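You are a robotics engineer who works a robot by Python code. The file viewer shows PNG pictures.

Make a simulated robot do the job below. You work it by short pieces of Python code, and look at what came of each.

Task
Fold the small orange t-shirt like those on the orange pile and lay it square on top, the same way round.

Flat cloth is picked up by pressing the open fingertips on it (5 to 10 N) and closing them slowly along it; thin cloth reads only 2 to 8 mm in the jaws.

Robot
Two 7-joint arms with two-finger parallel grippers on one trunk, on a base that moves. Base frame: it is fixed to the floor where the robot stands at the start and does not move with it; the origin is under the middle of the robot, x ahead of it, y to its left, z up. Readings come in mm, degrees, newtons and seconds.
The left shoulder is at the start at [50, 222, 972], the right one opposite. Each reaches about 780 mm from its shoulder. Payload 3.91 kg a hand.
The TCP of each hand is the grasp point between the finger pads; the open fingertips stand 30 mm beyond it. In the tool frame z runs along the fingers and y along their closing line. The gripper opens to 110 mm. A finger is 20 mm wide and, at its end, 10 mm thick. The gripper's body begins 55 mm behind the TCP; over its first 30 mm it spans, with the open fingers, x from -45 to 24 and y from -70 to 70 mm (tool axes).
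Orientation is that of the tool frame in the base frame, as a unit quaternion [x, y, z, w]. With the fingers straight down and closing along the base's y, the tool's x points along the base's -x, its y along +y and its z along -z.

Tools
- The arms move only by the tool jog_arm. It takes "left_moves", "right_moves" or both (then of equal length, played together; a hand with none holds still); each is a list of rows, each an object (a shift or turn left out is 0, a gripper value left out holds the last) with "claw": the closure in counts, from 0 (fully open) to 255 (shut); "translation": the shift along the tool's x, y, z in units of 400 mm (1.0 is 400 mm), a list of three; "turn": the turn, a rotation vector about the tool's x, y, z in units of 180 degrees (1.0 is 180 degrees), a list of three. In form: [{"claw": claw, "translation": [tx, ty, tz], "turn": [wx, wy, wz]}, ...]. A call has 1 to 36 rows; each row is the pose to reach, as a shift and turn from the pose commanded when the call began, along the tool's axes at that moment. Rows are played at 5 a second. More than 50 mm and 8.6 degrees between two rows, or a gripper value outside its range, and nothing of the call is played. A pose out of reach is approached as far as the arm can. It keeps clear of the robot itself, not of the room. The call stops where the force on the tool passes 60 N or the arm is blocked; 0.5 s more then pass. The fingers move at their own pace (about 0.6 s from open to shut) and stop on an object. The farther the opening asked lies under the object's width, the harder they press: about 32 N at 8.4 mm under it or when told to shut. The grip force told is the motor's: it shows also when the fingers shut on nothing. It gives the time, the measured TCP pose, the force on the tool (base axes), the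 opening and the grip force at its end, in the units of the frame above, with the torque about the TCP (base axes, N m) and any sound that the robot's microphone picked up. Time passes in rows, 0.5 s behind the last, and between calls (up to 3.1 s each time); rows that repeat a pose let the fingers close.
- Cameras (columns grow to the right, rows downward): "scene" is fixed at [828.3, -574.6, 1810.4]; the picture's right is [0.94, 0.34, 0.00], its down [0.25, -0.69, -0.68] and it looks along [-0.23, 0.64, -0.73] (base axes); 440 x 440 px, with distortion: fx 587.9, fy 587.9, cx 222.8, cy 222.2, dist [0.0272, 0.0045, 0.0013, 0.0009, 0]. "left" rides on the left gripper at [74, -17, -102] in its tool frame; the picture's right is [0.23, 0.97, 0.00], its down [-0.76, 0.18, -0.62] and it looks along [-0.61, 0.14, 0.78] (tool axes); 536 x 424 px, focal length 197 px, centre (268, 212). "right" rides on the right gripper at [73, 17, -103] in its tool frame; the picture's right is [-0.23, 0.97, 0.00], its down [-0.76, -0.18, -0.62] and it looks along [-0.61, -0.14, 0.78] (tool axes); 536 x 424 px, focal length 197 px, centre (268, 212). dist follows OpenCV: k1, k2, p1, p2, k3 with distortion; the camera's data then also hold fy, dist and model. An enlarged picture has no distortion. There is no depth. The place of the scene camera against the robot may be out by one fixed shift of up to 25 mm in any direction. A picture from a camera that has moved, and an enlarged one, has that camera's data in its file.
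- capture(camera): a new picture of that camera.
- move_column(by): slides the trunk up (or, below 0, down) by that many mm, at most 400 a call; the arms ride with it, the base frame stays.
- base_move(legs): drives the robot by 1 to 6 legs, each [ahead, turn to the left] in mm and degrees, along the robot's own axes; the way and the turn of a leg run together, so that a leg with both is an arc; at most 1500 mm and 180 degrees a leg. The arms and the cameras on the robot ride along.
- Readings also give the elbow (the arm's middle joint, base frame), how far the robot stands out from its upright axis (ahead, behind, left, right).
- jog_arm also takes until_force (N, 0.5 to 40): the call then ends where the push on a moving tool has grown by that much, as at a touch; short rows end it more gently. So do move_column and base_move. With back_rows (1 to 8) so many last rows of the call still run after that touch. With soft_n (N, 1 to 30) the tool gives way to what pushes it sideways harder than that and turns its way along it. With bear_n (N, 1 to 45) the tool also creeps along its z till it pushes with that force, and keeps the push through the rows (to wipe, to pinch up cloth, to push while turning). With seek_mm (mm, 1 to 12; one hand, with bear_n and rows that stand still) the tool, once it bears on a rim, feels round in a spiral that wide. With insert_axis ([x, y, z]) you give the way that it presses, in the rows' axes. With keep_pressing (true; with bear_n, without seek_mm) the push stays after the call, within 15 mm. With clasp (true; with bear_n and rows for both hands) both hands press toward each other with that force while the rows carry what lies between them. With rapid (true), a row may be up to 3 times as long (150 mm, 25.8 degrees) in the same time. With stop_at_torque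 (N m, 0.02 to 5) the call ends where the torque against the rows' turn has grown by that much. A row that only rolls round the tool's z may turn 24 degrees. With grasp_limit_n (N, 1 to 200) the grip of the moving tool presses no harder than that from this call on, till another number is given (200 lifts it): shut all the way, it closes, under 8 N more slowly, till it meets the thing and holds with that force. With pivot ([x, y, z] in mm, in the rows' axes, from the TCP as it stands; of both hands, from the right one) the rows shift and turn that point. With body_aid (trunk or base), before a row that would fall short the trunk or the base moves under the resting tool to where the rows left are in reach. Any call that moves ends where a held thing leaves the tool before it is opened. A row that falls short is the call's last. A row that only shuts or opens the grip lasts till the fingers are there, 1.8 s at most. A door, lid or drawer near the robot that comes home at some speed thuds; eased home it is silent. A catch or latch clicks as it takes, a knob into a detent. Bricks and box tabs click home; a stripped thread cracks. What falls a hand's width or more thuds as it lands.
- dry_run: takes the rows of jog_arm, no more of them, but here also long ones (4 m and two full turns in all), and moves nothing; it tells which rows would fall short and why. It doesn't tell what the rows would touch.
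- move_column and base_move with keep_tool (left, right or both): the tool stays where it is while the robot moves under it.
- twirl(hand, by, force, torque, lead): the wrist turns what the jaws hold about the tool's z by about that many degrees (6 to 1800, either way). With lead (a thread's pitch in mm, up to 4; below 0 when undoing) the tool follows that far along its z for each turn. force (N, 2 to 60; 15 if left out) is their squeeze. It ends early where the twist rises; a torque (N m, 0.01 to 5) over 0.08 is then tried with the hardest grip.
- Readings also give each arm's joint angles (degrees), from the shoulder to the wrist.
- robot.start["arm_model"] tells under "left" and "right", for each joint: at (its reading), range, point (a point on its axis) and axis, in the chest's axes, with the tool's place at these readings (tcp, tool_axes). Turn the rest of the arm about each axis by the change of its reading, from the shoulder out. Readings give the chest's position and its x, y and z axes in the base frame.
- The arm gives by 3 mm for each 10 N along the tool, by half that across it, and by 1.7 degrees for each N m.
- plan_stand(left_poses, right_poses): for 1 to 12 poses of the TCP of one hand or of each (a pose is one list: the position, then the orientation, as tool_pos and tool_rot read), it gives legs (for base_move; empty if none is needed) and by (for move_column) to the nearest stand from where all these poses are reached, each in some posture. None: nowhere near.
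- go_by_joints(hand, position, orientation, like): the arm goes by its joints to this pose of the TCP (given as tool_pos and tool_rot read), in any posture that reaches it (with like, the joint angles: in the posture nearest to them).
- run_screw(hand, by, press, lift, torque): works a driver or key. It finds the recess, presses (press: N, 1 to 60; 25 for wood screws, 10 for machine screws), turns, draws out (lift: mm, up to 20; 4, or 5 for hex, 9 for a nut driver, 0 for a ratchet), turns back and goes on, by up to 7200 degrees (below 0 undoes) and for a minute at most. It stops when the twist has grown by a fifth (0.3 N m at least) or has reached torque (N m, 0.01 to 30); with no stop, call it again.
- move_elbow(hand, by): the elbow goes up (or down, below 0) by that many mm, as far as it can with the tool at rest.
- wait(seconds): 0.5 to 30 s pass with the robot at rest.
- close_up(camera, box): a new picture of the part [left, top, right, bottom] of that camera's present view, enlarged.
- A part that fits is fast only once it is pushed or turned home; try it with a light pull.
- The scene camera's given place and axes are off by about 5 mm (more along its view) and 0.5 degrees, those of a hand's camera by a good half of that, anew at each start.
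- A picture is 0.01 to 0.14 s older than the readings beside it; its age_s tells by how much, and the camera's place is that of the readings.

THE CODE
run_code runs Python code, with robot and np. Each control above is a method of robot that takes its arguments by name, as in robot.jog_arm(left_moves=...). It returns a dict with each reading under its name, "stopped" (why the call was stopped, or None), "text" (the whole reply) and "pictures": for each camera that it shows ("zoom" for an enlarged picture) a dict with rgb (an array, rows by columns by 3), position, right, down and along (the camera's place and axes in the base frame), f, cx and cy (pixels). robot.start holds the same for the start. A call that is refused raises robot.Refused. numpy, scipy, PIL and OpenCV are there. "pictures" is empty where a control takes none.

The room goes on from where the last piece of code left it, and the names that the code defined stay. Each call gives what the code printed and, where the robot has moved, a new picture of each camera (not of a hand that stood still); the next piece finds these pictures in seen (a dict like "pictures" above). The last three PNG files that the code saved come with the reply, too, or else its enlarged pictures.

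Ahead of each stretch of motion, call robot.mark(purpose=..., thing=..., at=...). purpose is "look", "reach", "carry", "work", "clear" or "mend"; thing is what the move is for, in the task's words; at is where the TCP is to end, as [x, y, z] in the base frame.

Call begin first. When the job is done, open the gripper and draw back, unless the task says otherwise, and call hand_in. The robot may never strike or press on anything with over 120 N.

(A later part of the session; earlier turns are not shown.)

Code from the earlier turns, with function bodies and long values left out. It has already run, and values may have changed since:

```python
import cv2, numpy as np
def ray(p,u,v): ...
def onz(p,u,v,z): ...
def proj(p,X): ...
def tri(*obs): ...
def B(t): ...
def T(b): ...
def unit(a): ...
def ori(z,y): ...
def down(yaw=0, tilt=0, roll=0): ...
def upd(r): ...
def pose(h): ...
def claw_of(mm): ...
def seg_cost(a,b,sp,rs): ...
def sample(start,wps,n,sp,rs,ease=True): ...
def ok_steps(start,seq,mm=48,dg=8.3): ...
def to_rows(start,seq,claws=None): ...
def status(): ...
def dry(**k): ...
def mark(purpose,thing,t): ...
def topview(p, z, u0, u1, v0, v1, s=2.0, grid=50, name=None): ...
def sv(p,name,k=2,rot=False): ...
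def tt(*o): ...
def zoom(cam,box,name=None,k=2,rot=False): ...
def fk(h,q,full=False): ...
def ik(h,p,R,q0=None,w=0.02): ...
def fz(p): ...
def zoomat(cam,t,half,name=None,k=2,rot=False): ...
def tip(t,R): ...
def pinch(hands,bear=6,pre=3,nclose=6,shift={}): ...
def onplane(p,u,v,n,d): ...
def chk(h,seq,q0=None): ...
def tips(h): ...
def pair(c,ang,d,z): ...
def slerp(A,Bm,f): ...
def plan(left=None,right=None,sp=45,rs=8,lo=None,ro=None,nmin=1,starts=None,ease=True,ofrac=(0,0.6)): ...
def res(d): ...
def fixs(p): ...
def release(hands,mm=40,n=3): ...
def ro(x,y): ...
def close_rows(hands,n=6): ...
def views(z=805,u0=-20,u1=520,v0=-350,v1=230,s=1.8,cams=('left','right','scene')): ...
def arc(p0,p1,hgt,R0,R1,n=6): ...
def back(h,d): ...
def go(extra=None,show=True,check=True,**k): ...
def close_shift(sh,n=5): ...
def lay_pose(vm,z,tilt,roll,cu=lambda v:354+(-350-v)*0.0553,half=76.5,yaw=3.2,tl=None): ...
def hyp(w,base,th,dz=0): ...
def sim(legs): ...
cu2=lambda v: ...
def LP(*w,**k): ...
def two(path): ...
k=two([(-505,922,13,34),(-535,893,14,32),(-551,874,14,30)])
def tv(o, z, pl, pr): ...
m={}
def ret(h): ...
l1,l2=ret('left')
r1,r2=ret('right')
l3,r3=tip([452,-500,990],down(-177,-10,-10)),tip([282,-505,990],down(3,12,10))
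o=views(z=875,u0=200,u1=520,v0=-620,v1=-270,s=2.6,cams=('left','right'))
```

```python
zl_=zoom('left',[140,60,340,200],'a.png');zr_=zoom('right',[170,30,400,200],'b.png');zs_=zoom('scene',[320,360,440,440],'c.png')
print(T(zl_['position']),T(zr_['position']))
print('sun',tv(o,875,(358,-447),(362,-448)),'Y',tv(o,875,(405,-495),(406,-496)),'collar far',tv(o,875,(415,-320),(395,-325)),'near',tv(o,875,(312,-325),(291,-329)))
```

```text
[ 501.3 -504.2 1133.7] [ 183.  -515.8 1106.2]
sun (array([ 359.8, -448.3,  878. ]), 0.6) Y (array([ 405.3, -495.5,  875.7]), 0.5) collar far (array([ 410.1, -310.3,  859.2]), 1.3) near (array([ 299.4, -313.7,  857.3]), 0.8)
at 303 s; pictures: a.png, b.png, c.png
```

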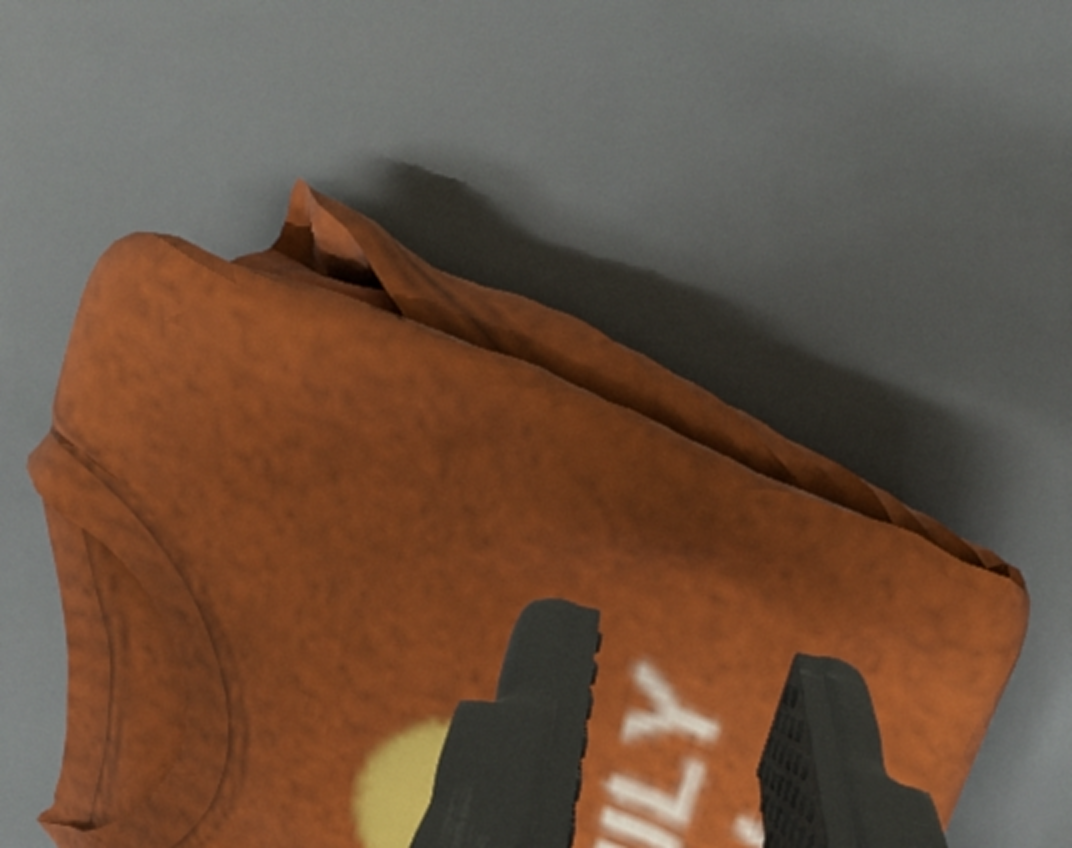

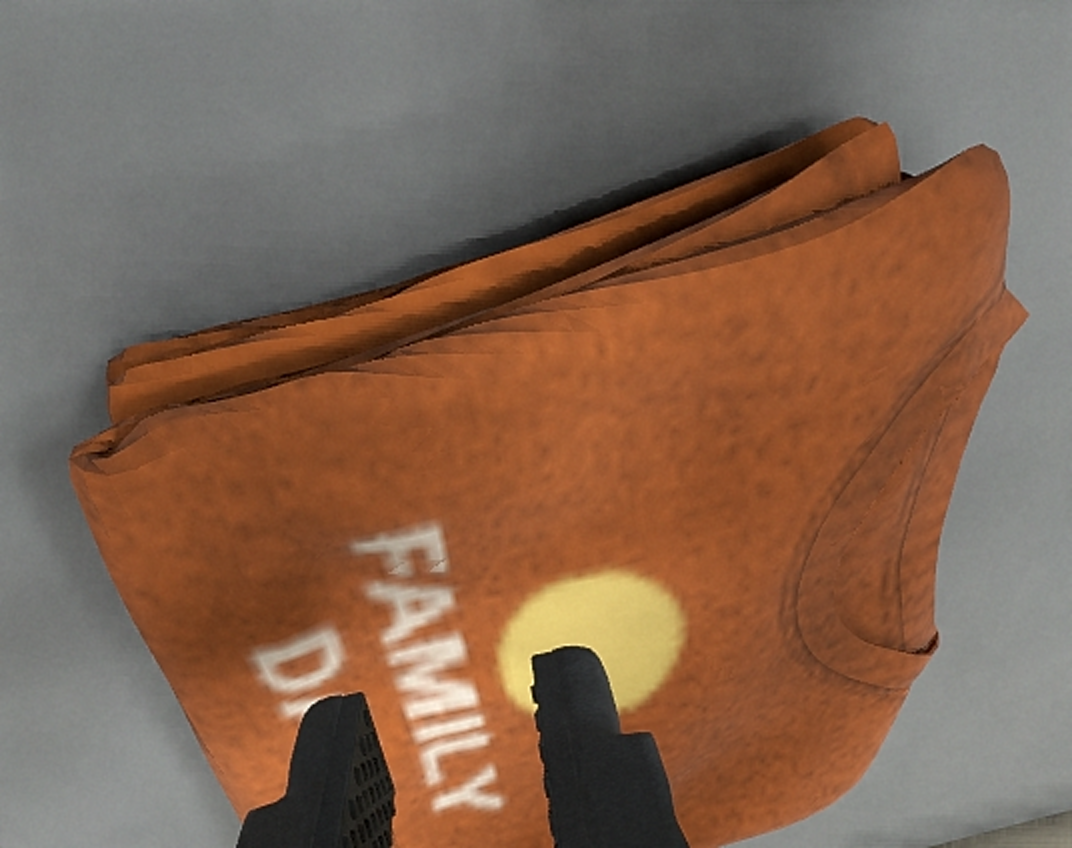

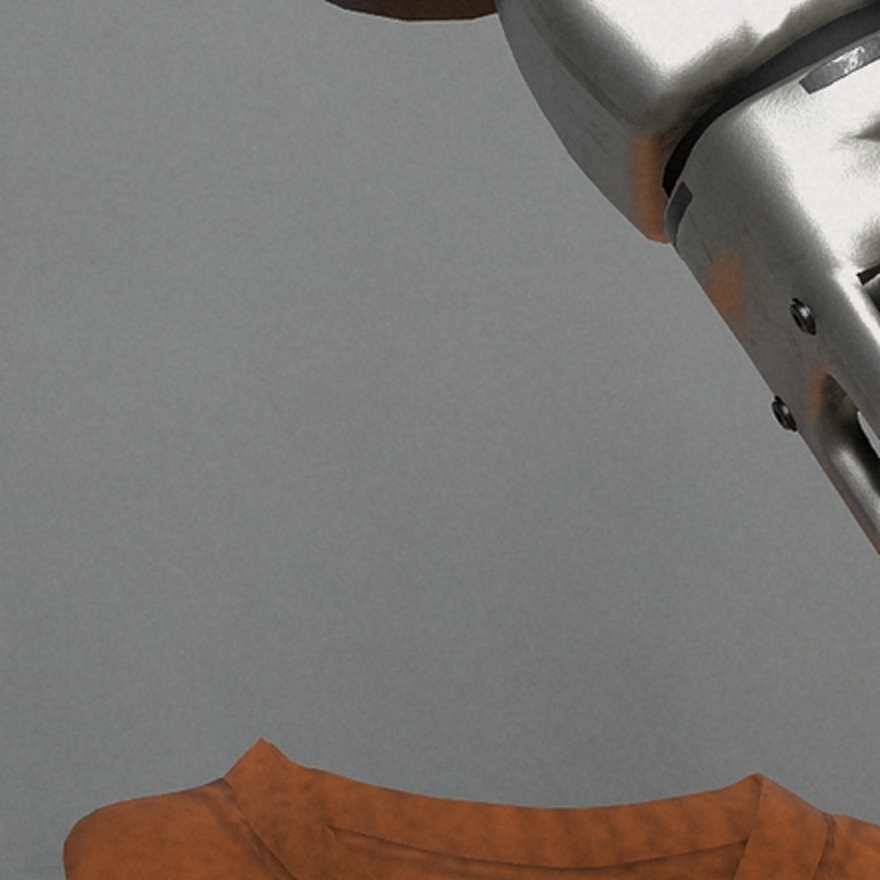

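```python
RL=down(-177,-10,0)
for w in [tip([512,-423,900],RL),tip([512,-423,824],RL),tip([472,-423,849],RL)]:
    print(ik('left',*w))
for tl,ro_ in [(15,15),(15,25),(20,25),(20,32),(25,20)]:
    RR=down(3,tl,ro_)
    print(tl,ro_,[ (np.round(q).astype(int).tolist(),round(e,1)) for q,e in (ik('right',*tip([232,-392,850],RR)),ik('right',*tip([243,-392,850],RR)))])
```

```text
(array([ 101.5,   49.4, -112.2,   65.5,   94.4,  -74.9, -126.7]), 0.002764176499143025)
(array([  92.9,   47.6, -113.5,   62.8,   93.4,  -65.9, -126.1]), 0.0036566999868460673)
(array([  98.9,   53.6, -115.2,   78.3,   89.8,  -68.8, -116.8]), 0.004903844510470386)
15 15 [([75, -20, -90, 74, -109, 70, -125], 8.7), ([76, -20, -90, 73, -108, 69, -127], 14.1)]
15 25 [([76, -17, -92, 74, -99, 60, -132], 0.0), ([76, -18, -91, 70, -98, 60, -134], 0.0)]
20 25 [([75, -15, -92, 79, -106, 57, -128], 0.0), ([75, -16, -92, 75, -104, 57, -131], 0.0)]
20 32 [([71, -11, -90, 79, -102, 53, -136], 0.0), ([72, -13, -90, 75, -100, 53, -139], 0.0)]
25 20 [([76, -15, -94, 83, -116, 59, -120], 0.0), ([76, -16, -94, 80, -114, 58, -122], 0.0)]
at 303 s; pictures: none, as the robot has not moved
```

```python
RR=down(3,15,25)
L=[tip([505,-445,930],RL),tip([513,-423,880],RL),tip([513,-423,826],RL)]
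Rr=[tip([235,-430,930],down(3,15,23)),tip([228,-392,885],RR),tip([228,-388,852],RR)]
mark('reach','small orange t-shirt (folded), side edges',L[-1][0])
r=go(left=L,right=Rr,sp=20,lo=54,ro=4)
print(tips('left'),tips('right'))
zl_=zoom('left',[120,60,420,270],'a.png');zr_=zoom('right',[120,60,420,270],'b.png')
```

```text
t 305.9 stopped None base [-185.8 -433.9] -21.3 chest z 1122.8
left [ 507.3 -423.9  854.8] z [0.17, 0.0, -0.99] y [0.05, -1.0, 0.01] open 54.4 grip 0.1 F [1.7, 2.3, 1.1] 
   q [92.7, 47.6, -113.0, 62.4, 93.9, -66.2, -126.7] elbow [ 274.8 -234.6 1125. ]
right [ 221.9 -401.2  878.6] z [0.21, 0.43, -0.88] y [-0.16, 0.9, 0.41] open 5.3 grip 0.1 F [-0.3, 1.2, 1.5] 
   q [76.4, -16.8, -91.9, 74.6, -99.1, 59.8, -130.5] elbow [   8.4 -714.7 1057. ]
[ 512.3 -423.9  825.2] [ 228.3 -388.1  852.3]
at 306 s; pictures: scene, right, left, a.png, b.png
```

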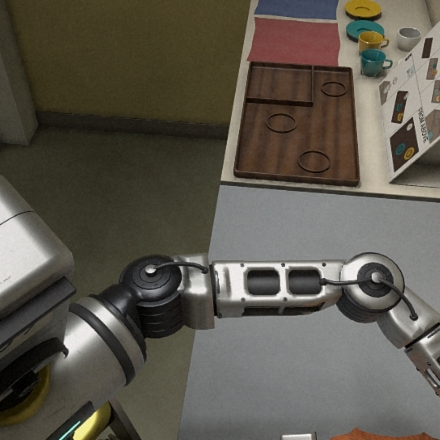

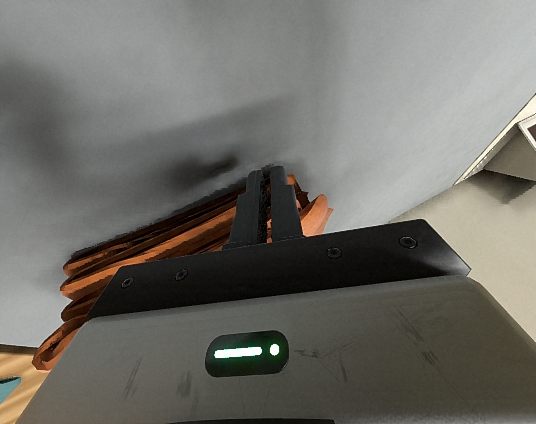

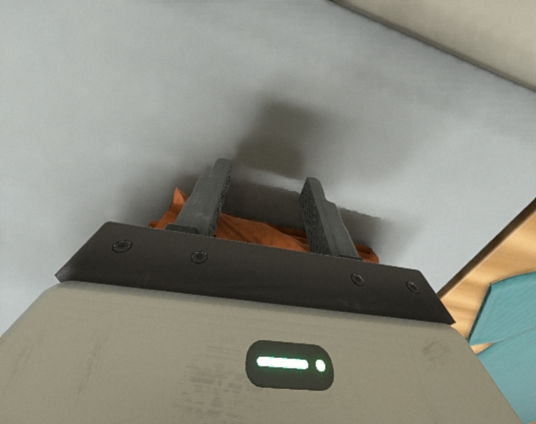

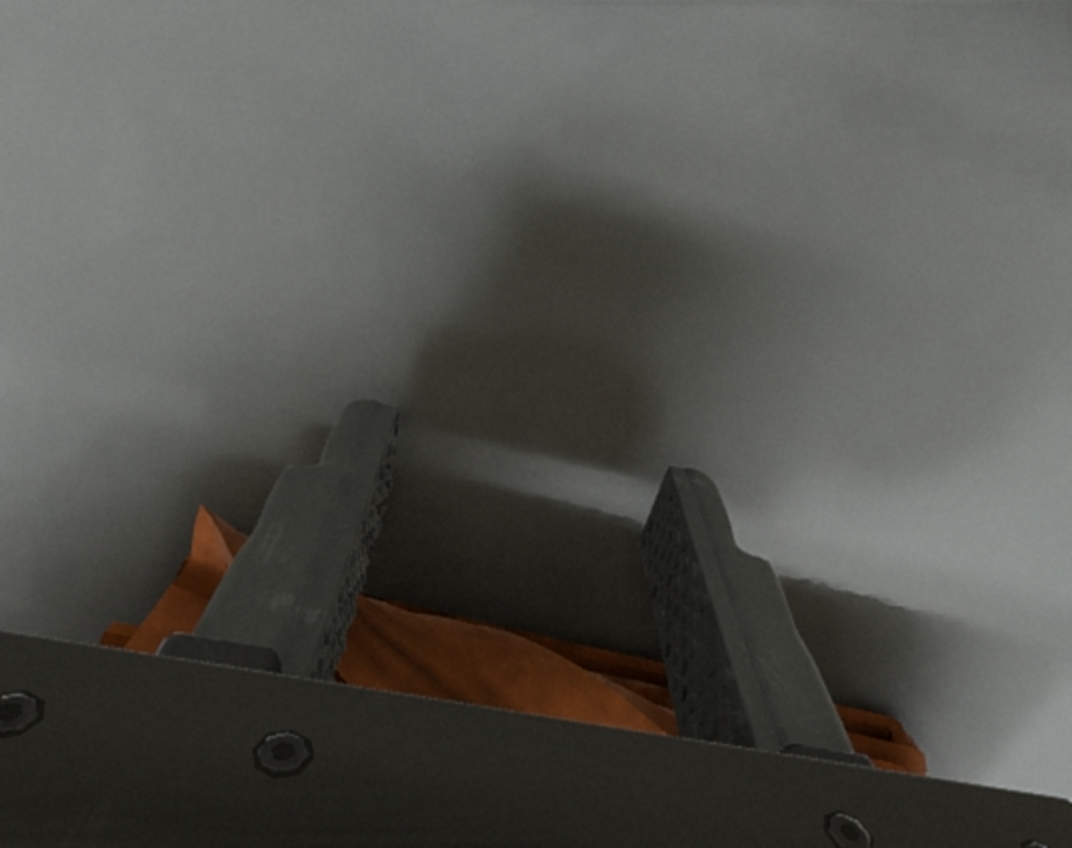

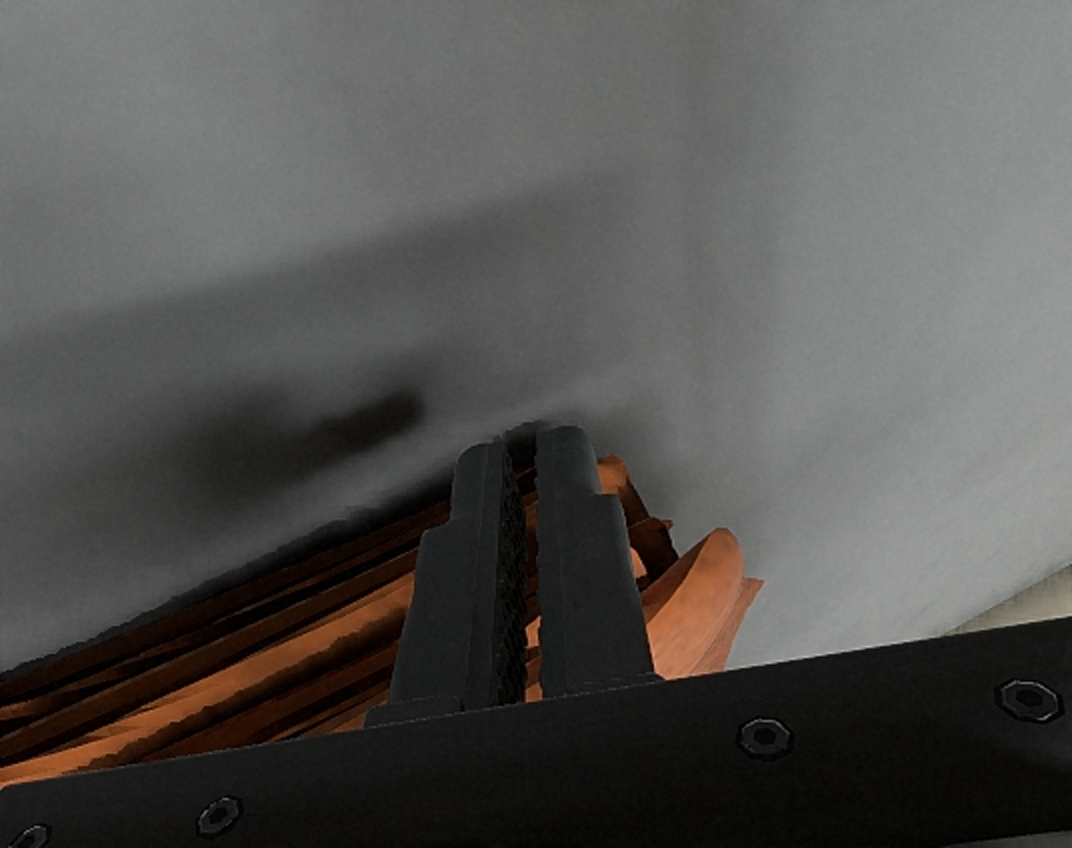

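```python
q=proj(o['left'],B(np.array([[495.5,-381,875]])))[0]
print(tt((o['left'],q[0],q[1]),(zl_,200/2,507/2)))
for z in (845,855,865): print(z,T(onz(zl_,510/2,632/2,z)),T(onz(zl_,380/2,602/2,z)))
q=proj(o['right'],B(np.array([[250,-355,875],[240,-380,875]])))
print('near shoulder',tt((o['right'],q[0][0],q[0][1]),(zr_,722/2,530/2)))
print('near hem',tt((o['right'],q[1][0],q[1][1]),(zr_,636/2,548/2)),tt((o['right'],q[1][0],q[1][1]),(zr_,612/2,458/2)))
```

```text
(array([ 494.5, -361.9,  836.1]), [0.5, 0.5])
845 [ 486.8 -426.5  845. ] [ 487.2 -399.5  845. ]
855 [ 492.9 -424.7  855. ] [ 493.2 -399.8  855. ]
865 [ 498.9 -422.8  865. ] [ 499.3 -400.2  865. ]
near shoulder (array([ 252. , -347.4,  867.4]), [2.0, 2.0])
near hem (array([ 241.3, -374.3,  869.7]), [2.2, 2.2]) (array([ 250.4, -355.2,  833. ]), [0.1, 0.1])
at 306 s; pictures: none, as the robot has not moved
```

```python
L=[tip([511,-404,824],RL),tip([492,-403,827],RL),tip([473,-404,841],RL)]
Rr=[tip([232,-386,852],RR),tip([240,-385,852],RR),tip([244,-385,852],RR)]
mark('work','small orange t-shirt (folded), side edges',L[-1][0])
r=go(left=L,right=Rr,sp=6)
print(tips('left'),tips('right'))
zl_=zoom('left',[120,60,420,270],'a.png');zr_=zoom('right',[120,60,420,270],'b.png');zoom('scene',[320,360,440,440],'c.png')
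```

```text
t 308.9 stopped None base [-185.8 -433.9] -21.3 chest z 1122.8
left [ 470.1 -403.7  871.4] z [0.18, 0.01, -0.98] y [0.05, -1.0, -0.0] open 53.4 grip 0.1 F [9.2, 4.7, -1.9] 
   q [97.2, 56.6, -113.6, 79.3, 87.8, -68.4, -118.5] elbow [ 263.5 -187.7 1137. ]
right [ 235.5 -397.7  877.9] z [0.2, 0.44, -0.88] y [-0.16, 0.9, 0.41] open 3.8 grip 0.1 F [-7.1, -2.9, 0.9] 
   q [76.1, -19.4, -91.3, 69.0, -97.2, 60.3, -134.5] elbow [  11.7 -701.1 1057. ]
[ 475.5 -403.4  841.9] [ 241.6 -384.6  851.6]
at 309 s; pictures: scene, right, left, a.png, b.png, c.png
```

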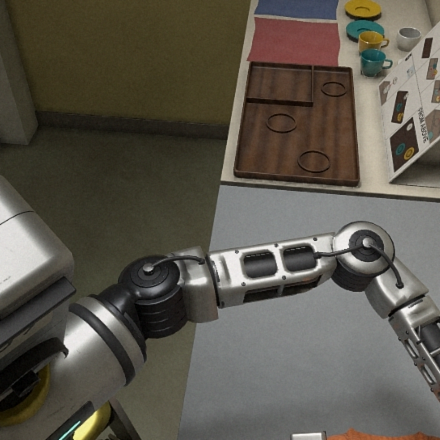

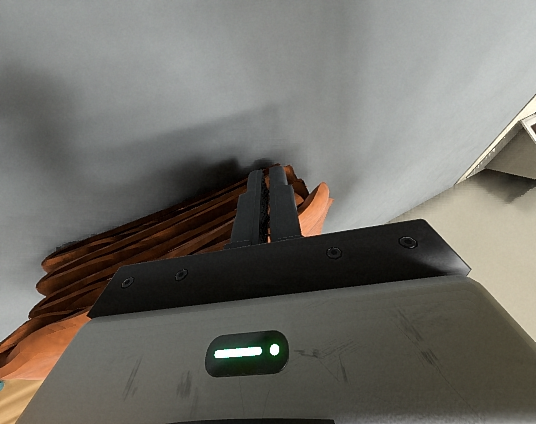

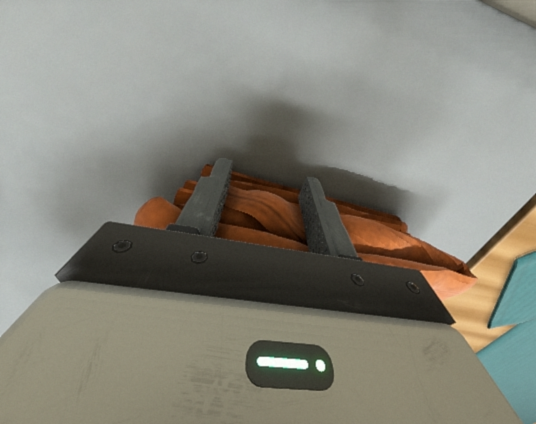

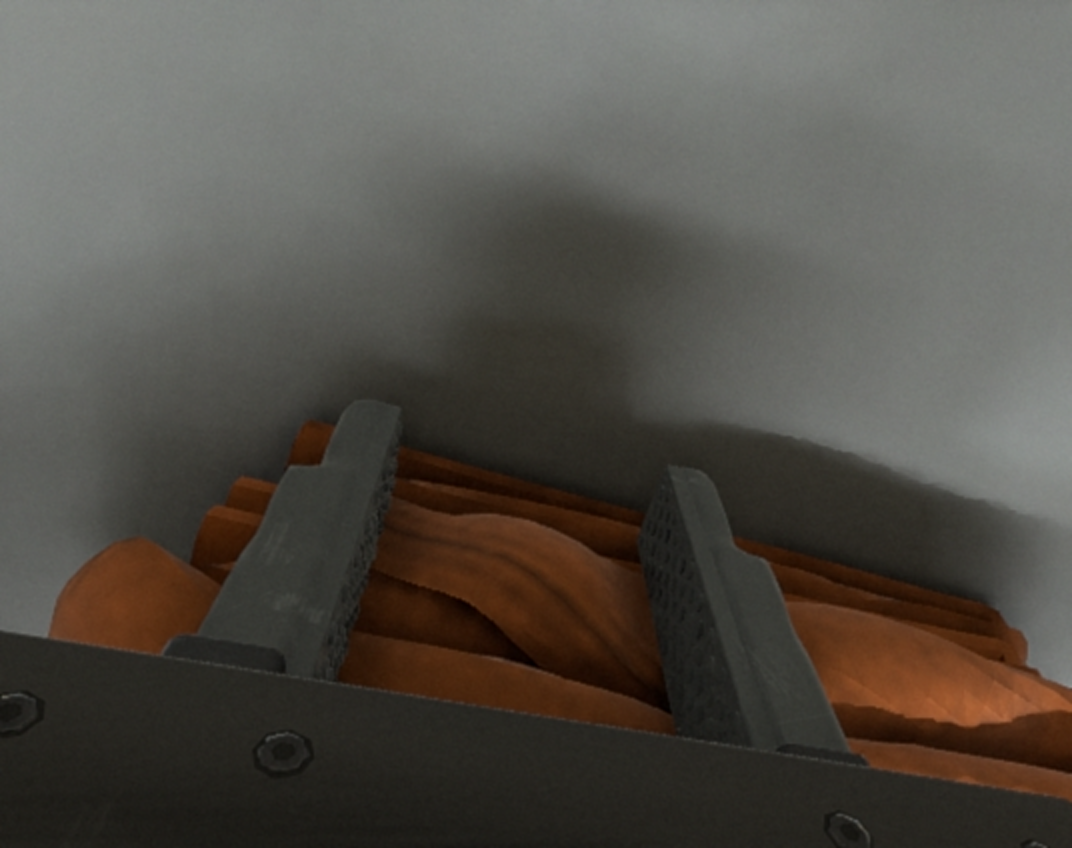

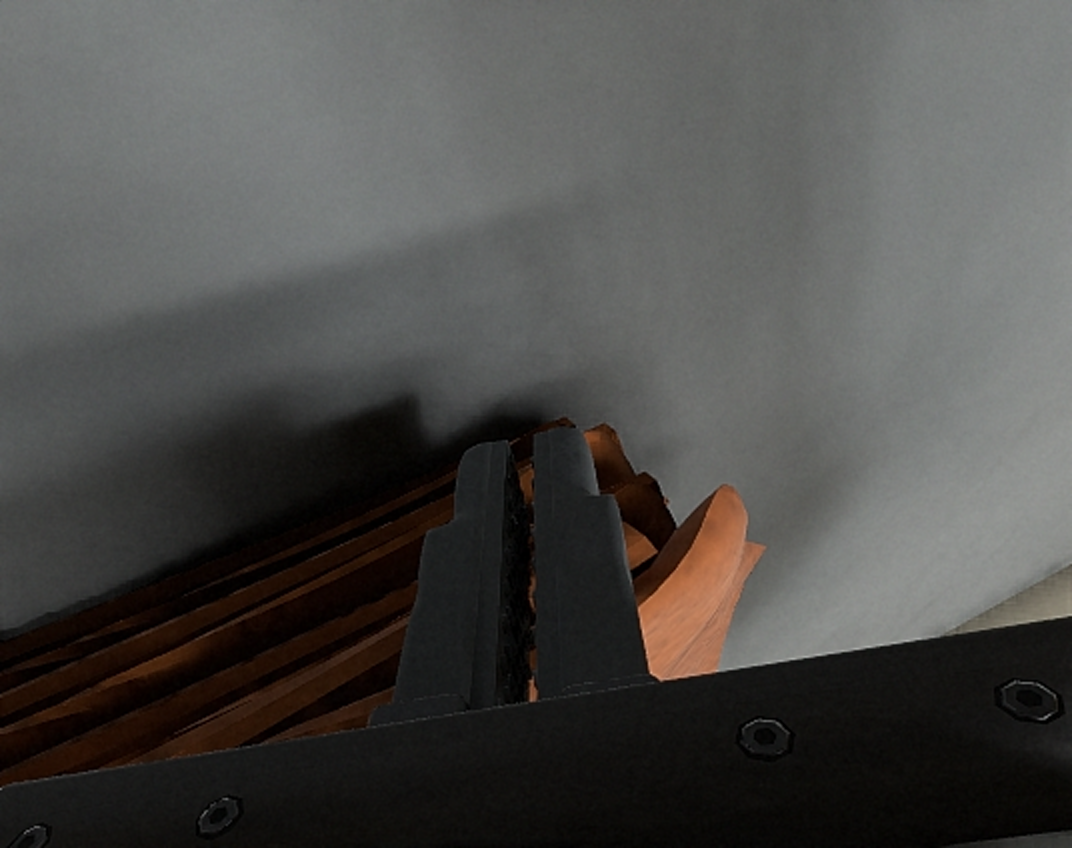

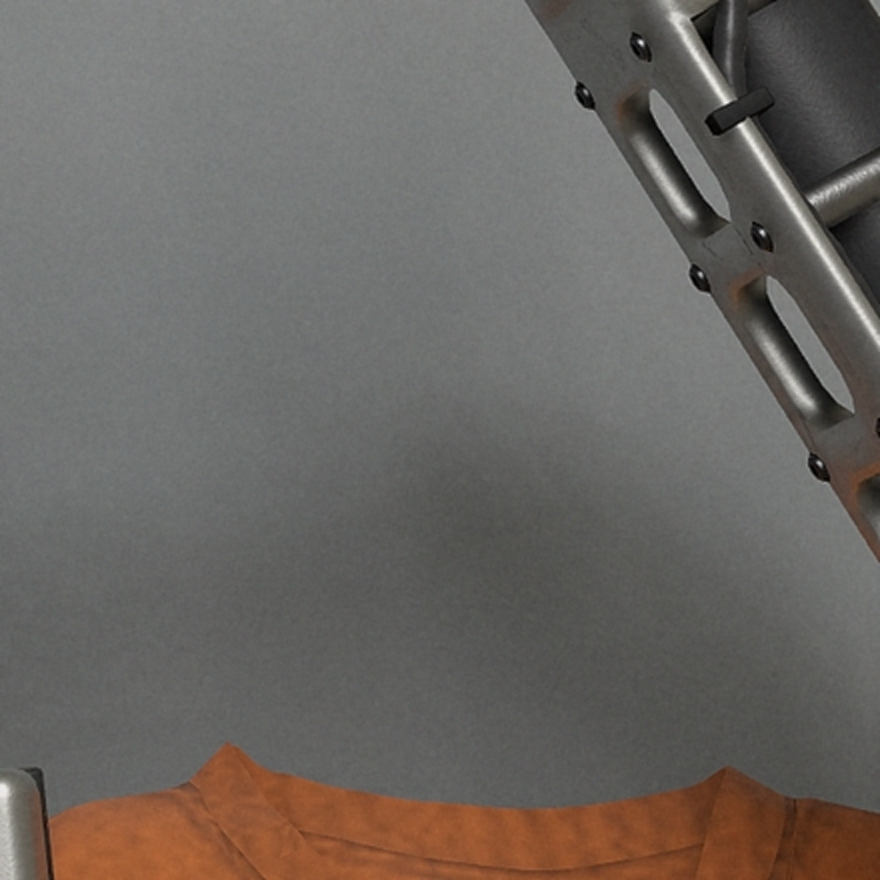

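```python
L=[tip([494,-404,846],RL),tip([497,-415,900],RL),tip([455,-450,1030],down(-177,-12,-5))]
Rr=[tip([228,-386,856],RR),tip([228,-405,905],RR),tip([262,-470,1030],down(3,16,14))]
dry(left=L,right=Rr,sp=18)
mark('clear','small orange t-shirt (folded)',L[-1][0])
r=go(left=L,right=Rr,sp=18,lo=100,ro=100,ofrac=(0.5,1))
o=views(z=875,u0=200,u1=520,v0=-620,v1=-270,s=2.6,cams=('left','right'))
```

```text
15 rows; every row is in reach
t 312.4 stopped None base [-185.8 -433.9] -21.3 chest z 1123.3
left [ 447.9 -453.4 1059. ] z [0.19, 0.1, -0.98] y [0.08, -0.99, -0.09] open 99.7 grip 0.2 F [2.3, 1.9, -1.5] 
   q [116.1, 46.6, -108.7, 75.9, 94.2, -94.7, -115.1] elbow [ 260. -228. 1213.]
right [ 254.6 -478.2 1058.9] z [0.26, 0.26, -0.93] y [-0.11, 0.97, 0.24] open 100.1 grip 0.1 F [-0.6, 0.2, 0.3] 
   q [99.1, -14.6, -77.8, 68.6, -87.1, 81.0, -134.8] elbow [   8.2 -728.  1172. ]
at 312 s; pictures: scene, right, left, a.png, b.png
```

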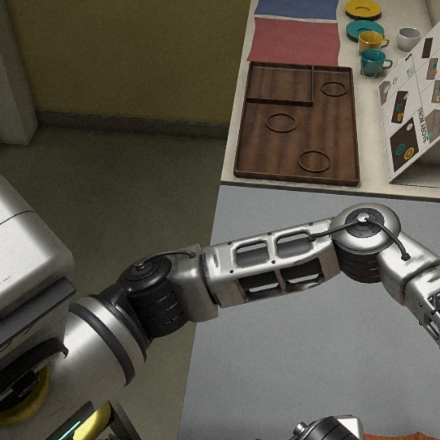

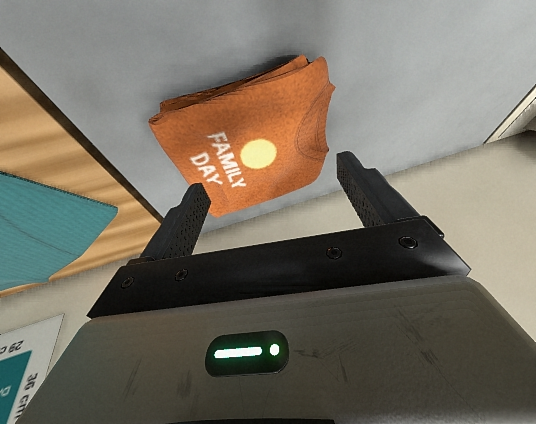

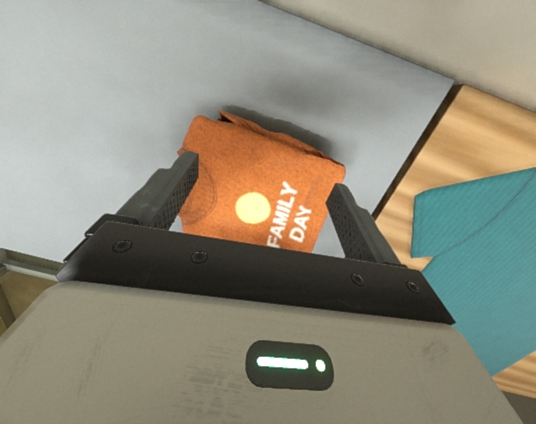

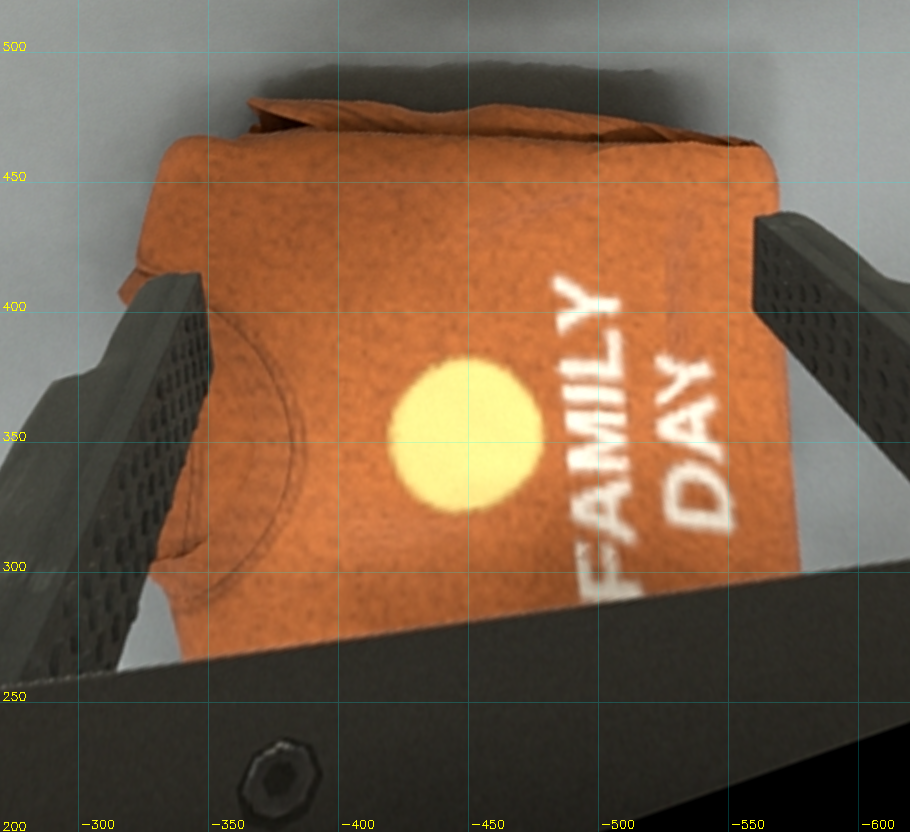

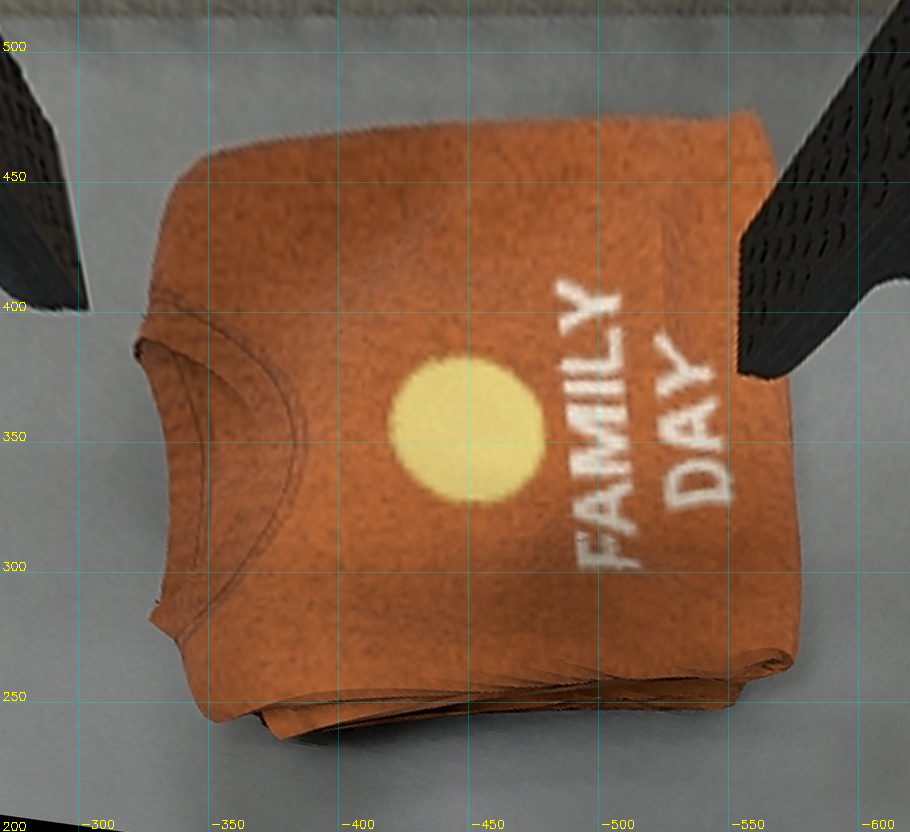

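```python
o2=o
zl2=zoom('left',[170,80,360,200],'a.png');zr2=zoom('right',[140,30,350,170],'b.png')
print(T(zl2['position']),T(zr2['position']))
print('sun',tv(o,875,(353,-449),(355,-449)),'far sh',tv(o,875,(462,-338),(455,-342)),'far fold',tv(o,875,(463,-562),(476,-560)))
```

```text
[ 498.3 -442.4 1174.8] [ 155.3 -491.9 1138.4]
sun (array([ 353.8, -449.1,  876.6]), 0.1) far sh (array([ 461.6, -337.4,  869.5]), 1.3) far fold (array([ 464.1, -557.8,  884.9]), 0.3)
at 312 s; pictures: a.png, b.png
```

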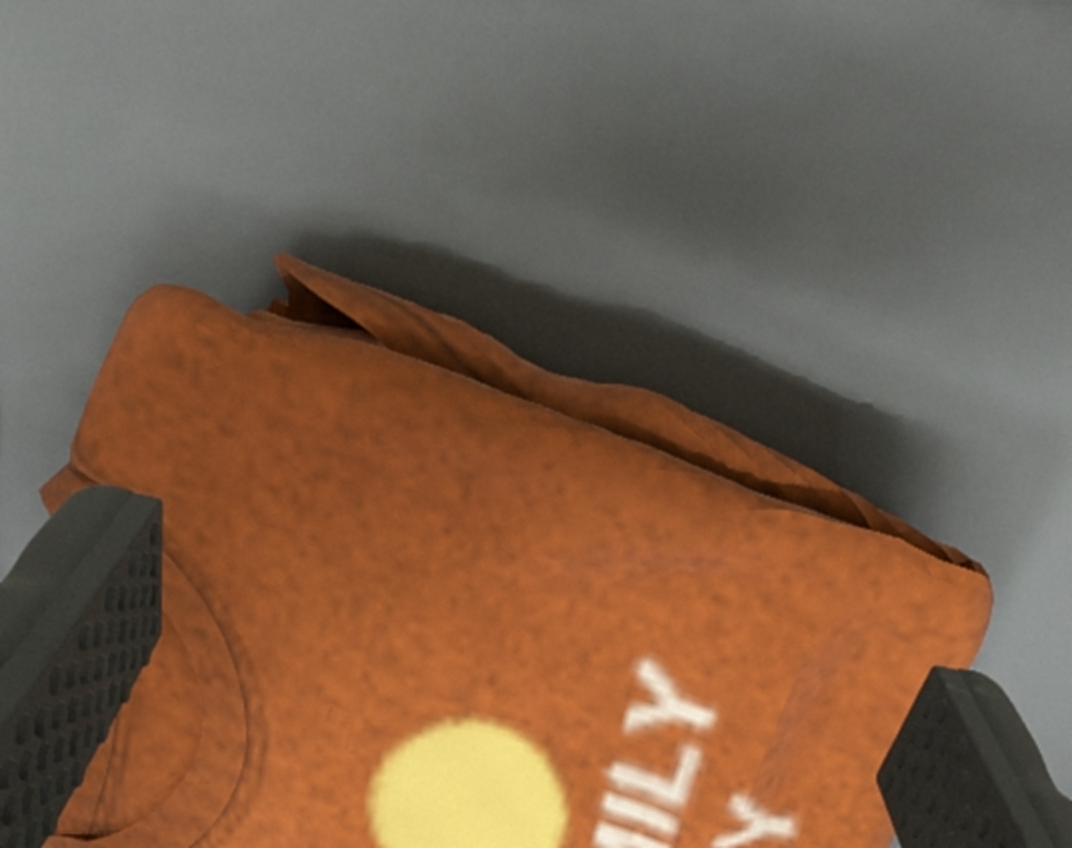

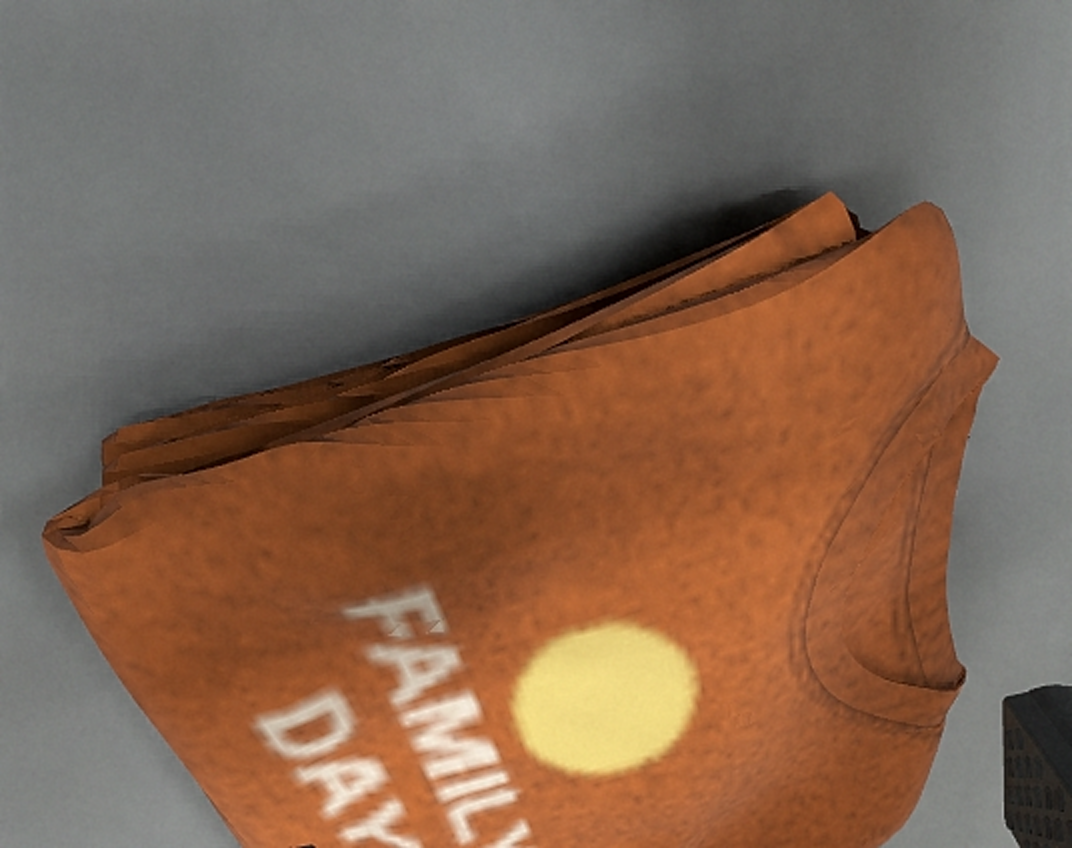

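```python
status()
RL2=down(-177,-3,0);RR2=down(3,35,18)
L=[tip([492,-422,930],down(-177,-5,0)),tip([498,-416,885],RL2),tip([498,-416,829],RL2)]
Rr=[tip([225,-410,935],down(3,30,18)),tip([218,-376,890],RR2),tip([222,-372,864],RR2)]
dry(left=L+[tip([457,-416,859],RL2)],right=Rr+[tip([260,-372,864],RR2)],sp=20)
mark('reach','small orange t-shirt (folded), side edges',L[-1][0])
r=go(left=L,right=Rr,sp=22,lo=66,ro=20)
print(tips('left'),tips('right'))
zl_=zoom('left',[120,60,420,270],'a.png');zr_=zoom('right',[120,60,420,270],'b.png')
```

```text
t 312.4 stopped None base [-185.8 -433.9] -21.3 chest z 1123.3
left [ 447.9 -453.4 1059. ] z [0.19, 0.1, -0.98] y [0.08, -0.99, -0.09] open 99.7 grip 0.2 F [2.3, 1.9, -1.5] 
   q [116.1, 46.6, -108.7, 75.9, 94.2, -94.7, -115.1] elbow [ 260. -228. 1213.]
right [ 254.6 -478.2 1058.9] z [0.26, 0.26, -0.93] y [-0.11, 0.97, 0.24] open 100.1 grip 0.1 F [-0.6, 0.2, 0.3] 
   q [99.1, -14.6, -77.8, 68.6, -87.1, 81.0, -134.8] elbow [   8.2 -728.  1172. ]
19 rows; every row is in reach
t 315.6 stopped None base [-185.8 -433.9] -21.3 chest z 1123.5
left [ 497.1 -416.7  858.4] z [0.05, -0.0, -1.0] y [0.05, -1.0, 0.01] open 66.5 grip 0.0 F [-0.2, 3.0, 1.5] 
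   q [91.6, 47.4, -110.4, 58.7, 99.1, -72.1, -131.9] elbow [ 274.6 -235.6 1123. ]
right [ 206.8 -383.2  886.2] z [0.53, 0.34, -0.78] y [-0.23, 0.94, 0.25] open 20.2 grip 0.1 F [0.9, 0.0, 1.0] 
   q [80.9, -16.9, -100.5, 91.1, -129.3, 55.5, -103.0] elbow [  11.1 -716.4 1076. ]
[ 498.6 -416.8  828.4] [ 222.6 -373.   862.8]
at 316 s; pictures: scene, right, left, a.png, b.png
```

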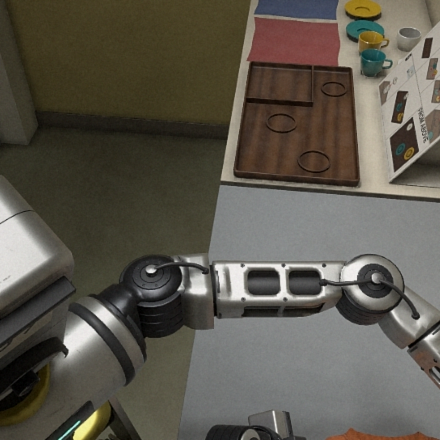

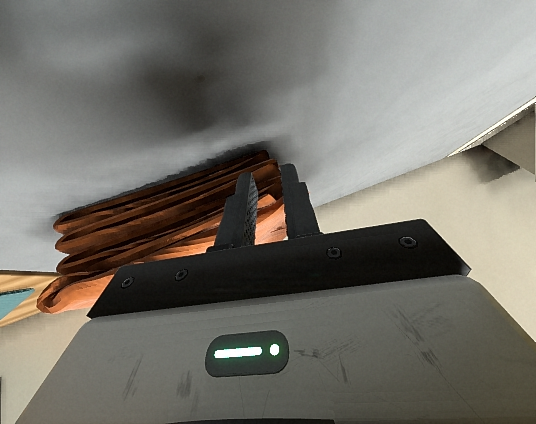

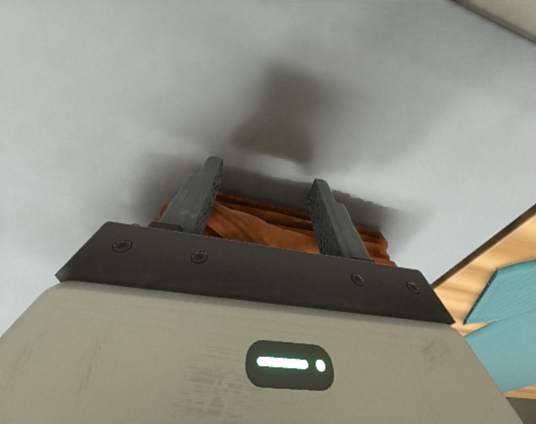

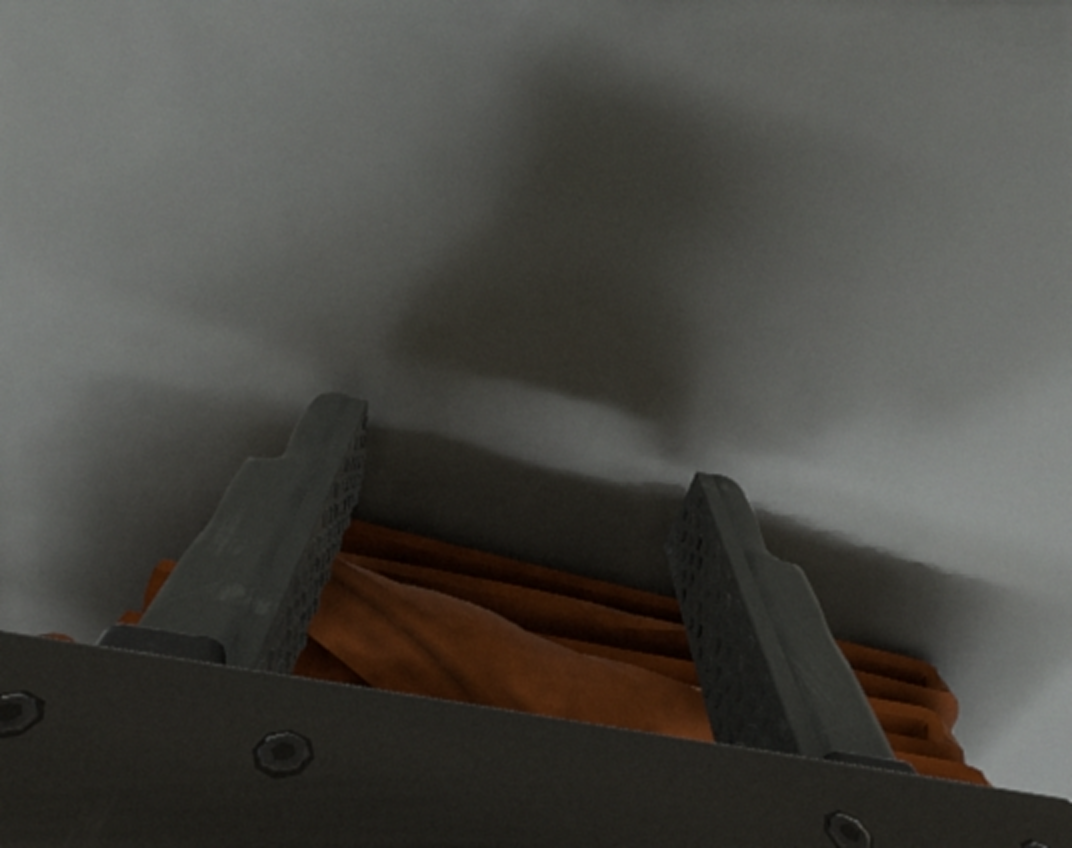

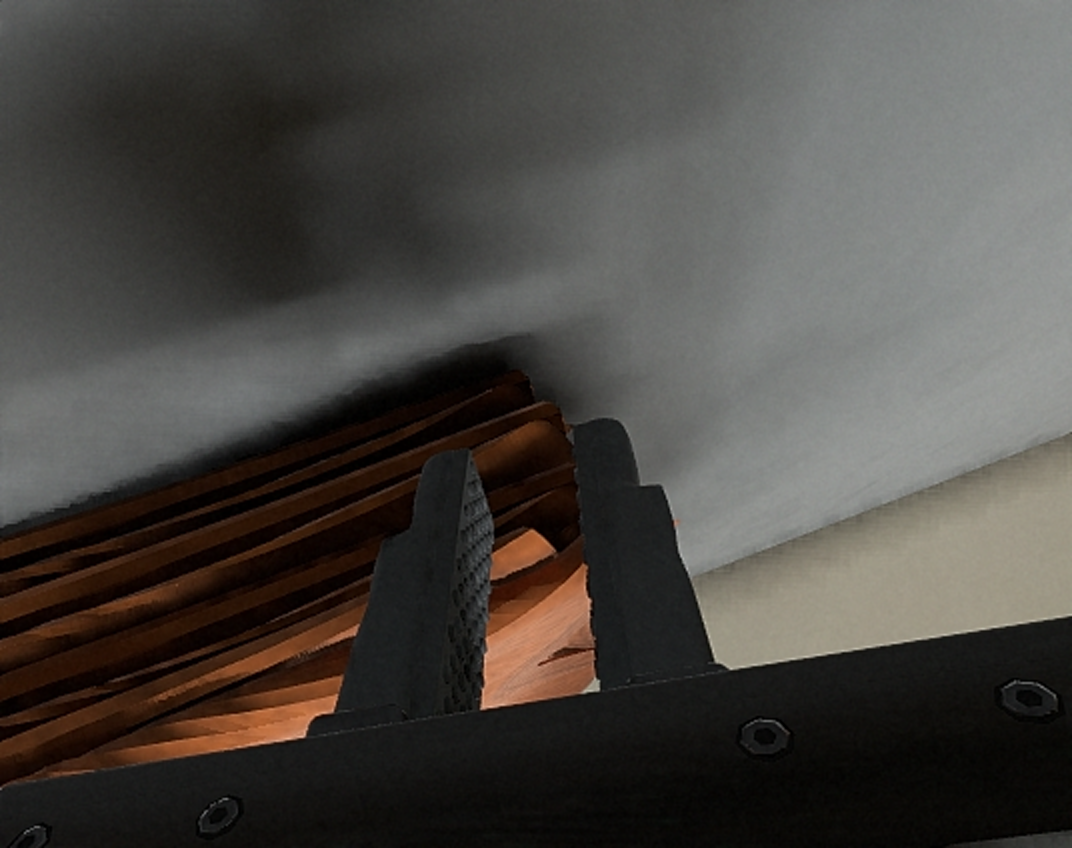

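```python
print('near hem',tt((zr2,830/2,195/2),(zr_,530/2,530/2)))
print('2nd shirt near shoulder',T(onz(zr_,548/2,420/2,833)),'top shirt?',T(onz(zr_,572/2,490/2,848)))
print('far loop',[T(onz(zl_,340/2,558/2,z)) for z in (835,845,855)],[T(onz(zl_,660/2,670/2,z)) for z in (845,855,865)])
```

```text
near hem (array([ 239.1, -373.9,  867.2]), [0.1, 0.1])
2nd shirt near shoulder [ 252.5 -354.2  833. ] top shirt? [ 267.8 -351.9  848. ]
far loop [array([ 473.1, -381.5,  835. ]), array([ 480.1, -382.6,  845. ]), array([ 487.2, -383.7,  855. ])] [array([ 469.1, -456.5,  845. ]), array([ 477.1, -451.4,  855. ]), array([ 485. , -446.3,  865. ])]
at 316 s; pictures: none, as the robot has not moved
```

```python
L=[tip([488,-415,829],RL2),tip([478,-415,847],RL2),tip([471,-415,858],RL2),tip([457,-415,860],RL2)]
Rr=[tip([230,-370,865],RR2),tip([241,-370,865],RR2),tip([250,-370,865],RR2),tip([260,-370,865],RR2)]
mark('work','small orange t-shirt (folded), side edges',L[-1][0])
r=go(left=L,right=Rr,sp=6)
print(tips('left'),tips('right'))
zl_=zoom('left',[120,60,420,270],'a.png');zr_=zoom('right',[120,60,420,270],'b.png');zoom('scene',[320,360,440,440],'c.png')
```

```text
t 318.4 stopped None base [-185.8 -433.9] -21.3 chest z 1123.6
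left [ 455.4 -415.6  892. ] z [0.06, 0.01, -1.0] y [0.05, -1.0, -0.01] open 65.5 grip 0.0 F [2.7, 2.7, 2.2] 
   q [98.6, 54.3, -112.0, 75.9, 95.8, -75.3, -121.9] elbow [ 266.8 -199.8 1144. ]
right [ 242.5 -379.7  891.3] z [0.53, 0.34, -0.78] y [-0.22, 0.94, 0.25] open 19.9 grip 0.1 F [-4.6, -0.6, 5.5] 
   q [81.3, -20.3, -99.5, 81.4, -124.8, 52.5, -109.4] elbow [  16.  -700.1 1079. ]
[ 457.  -415.3  862. ] [ 258.5 -369.6  868. ]
at 318 s; pictures: scene, right, left, a.png, b.png, c.png
```

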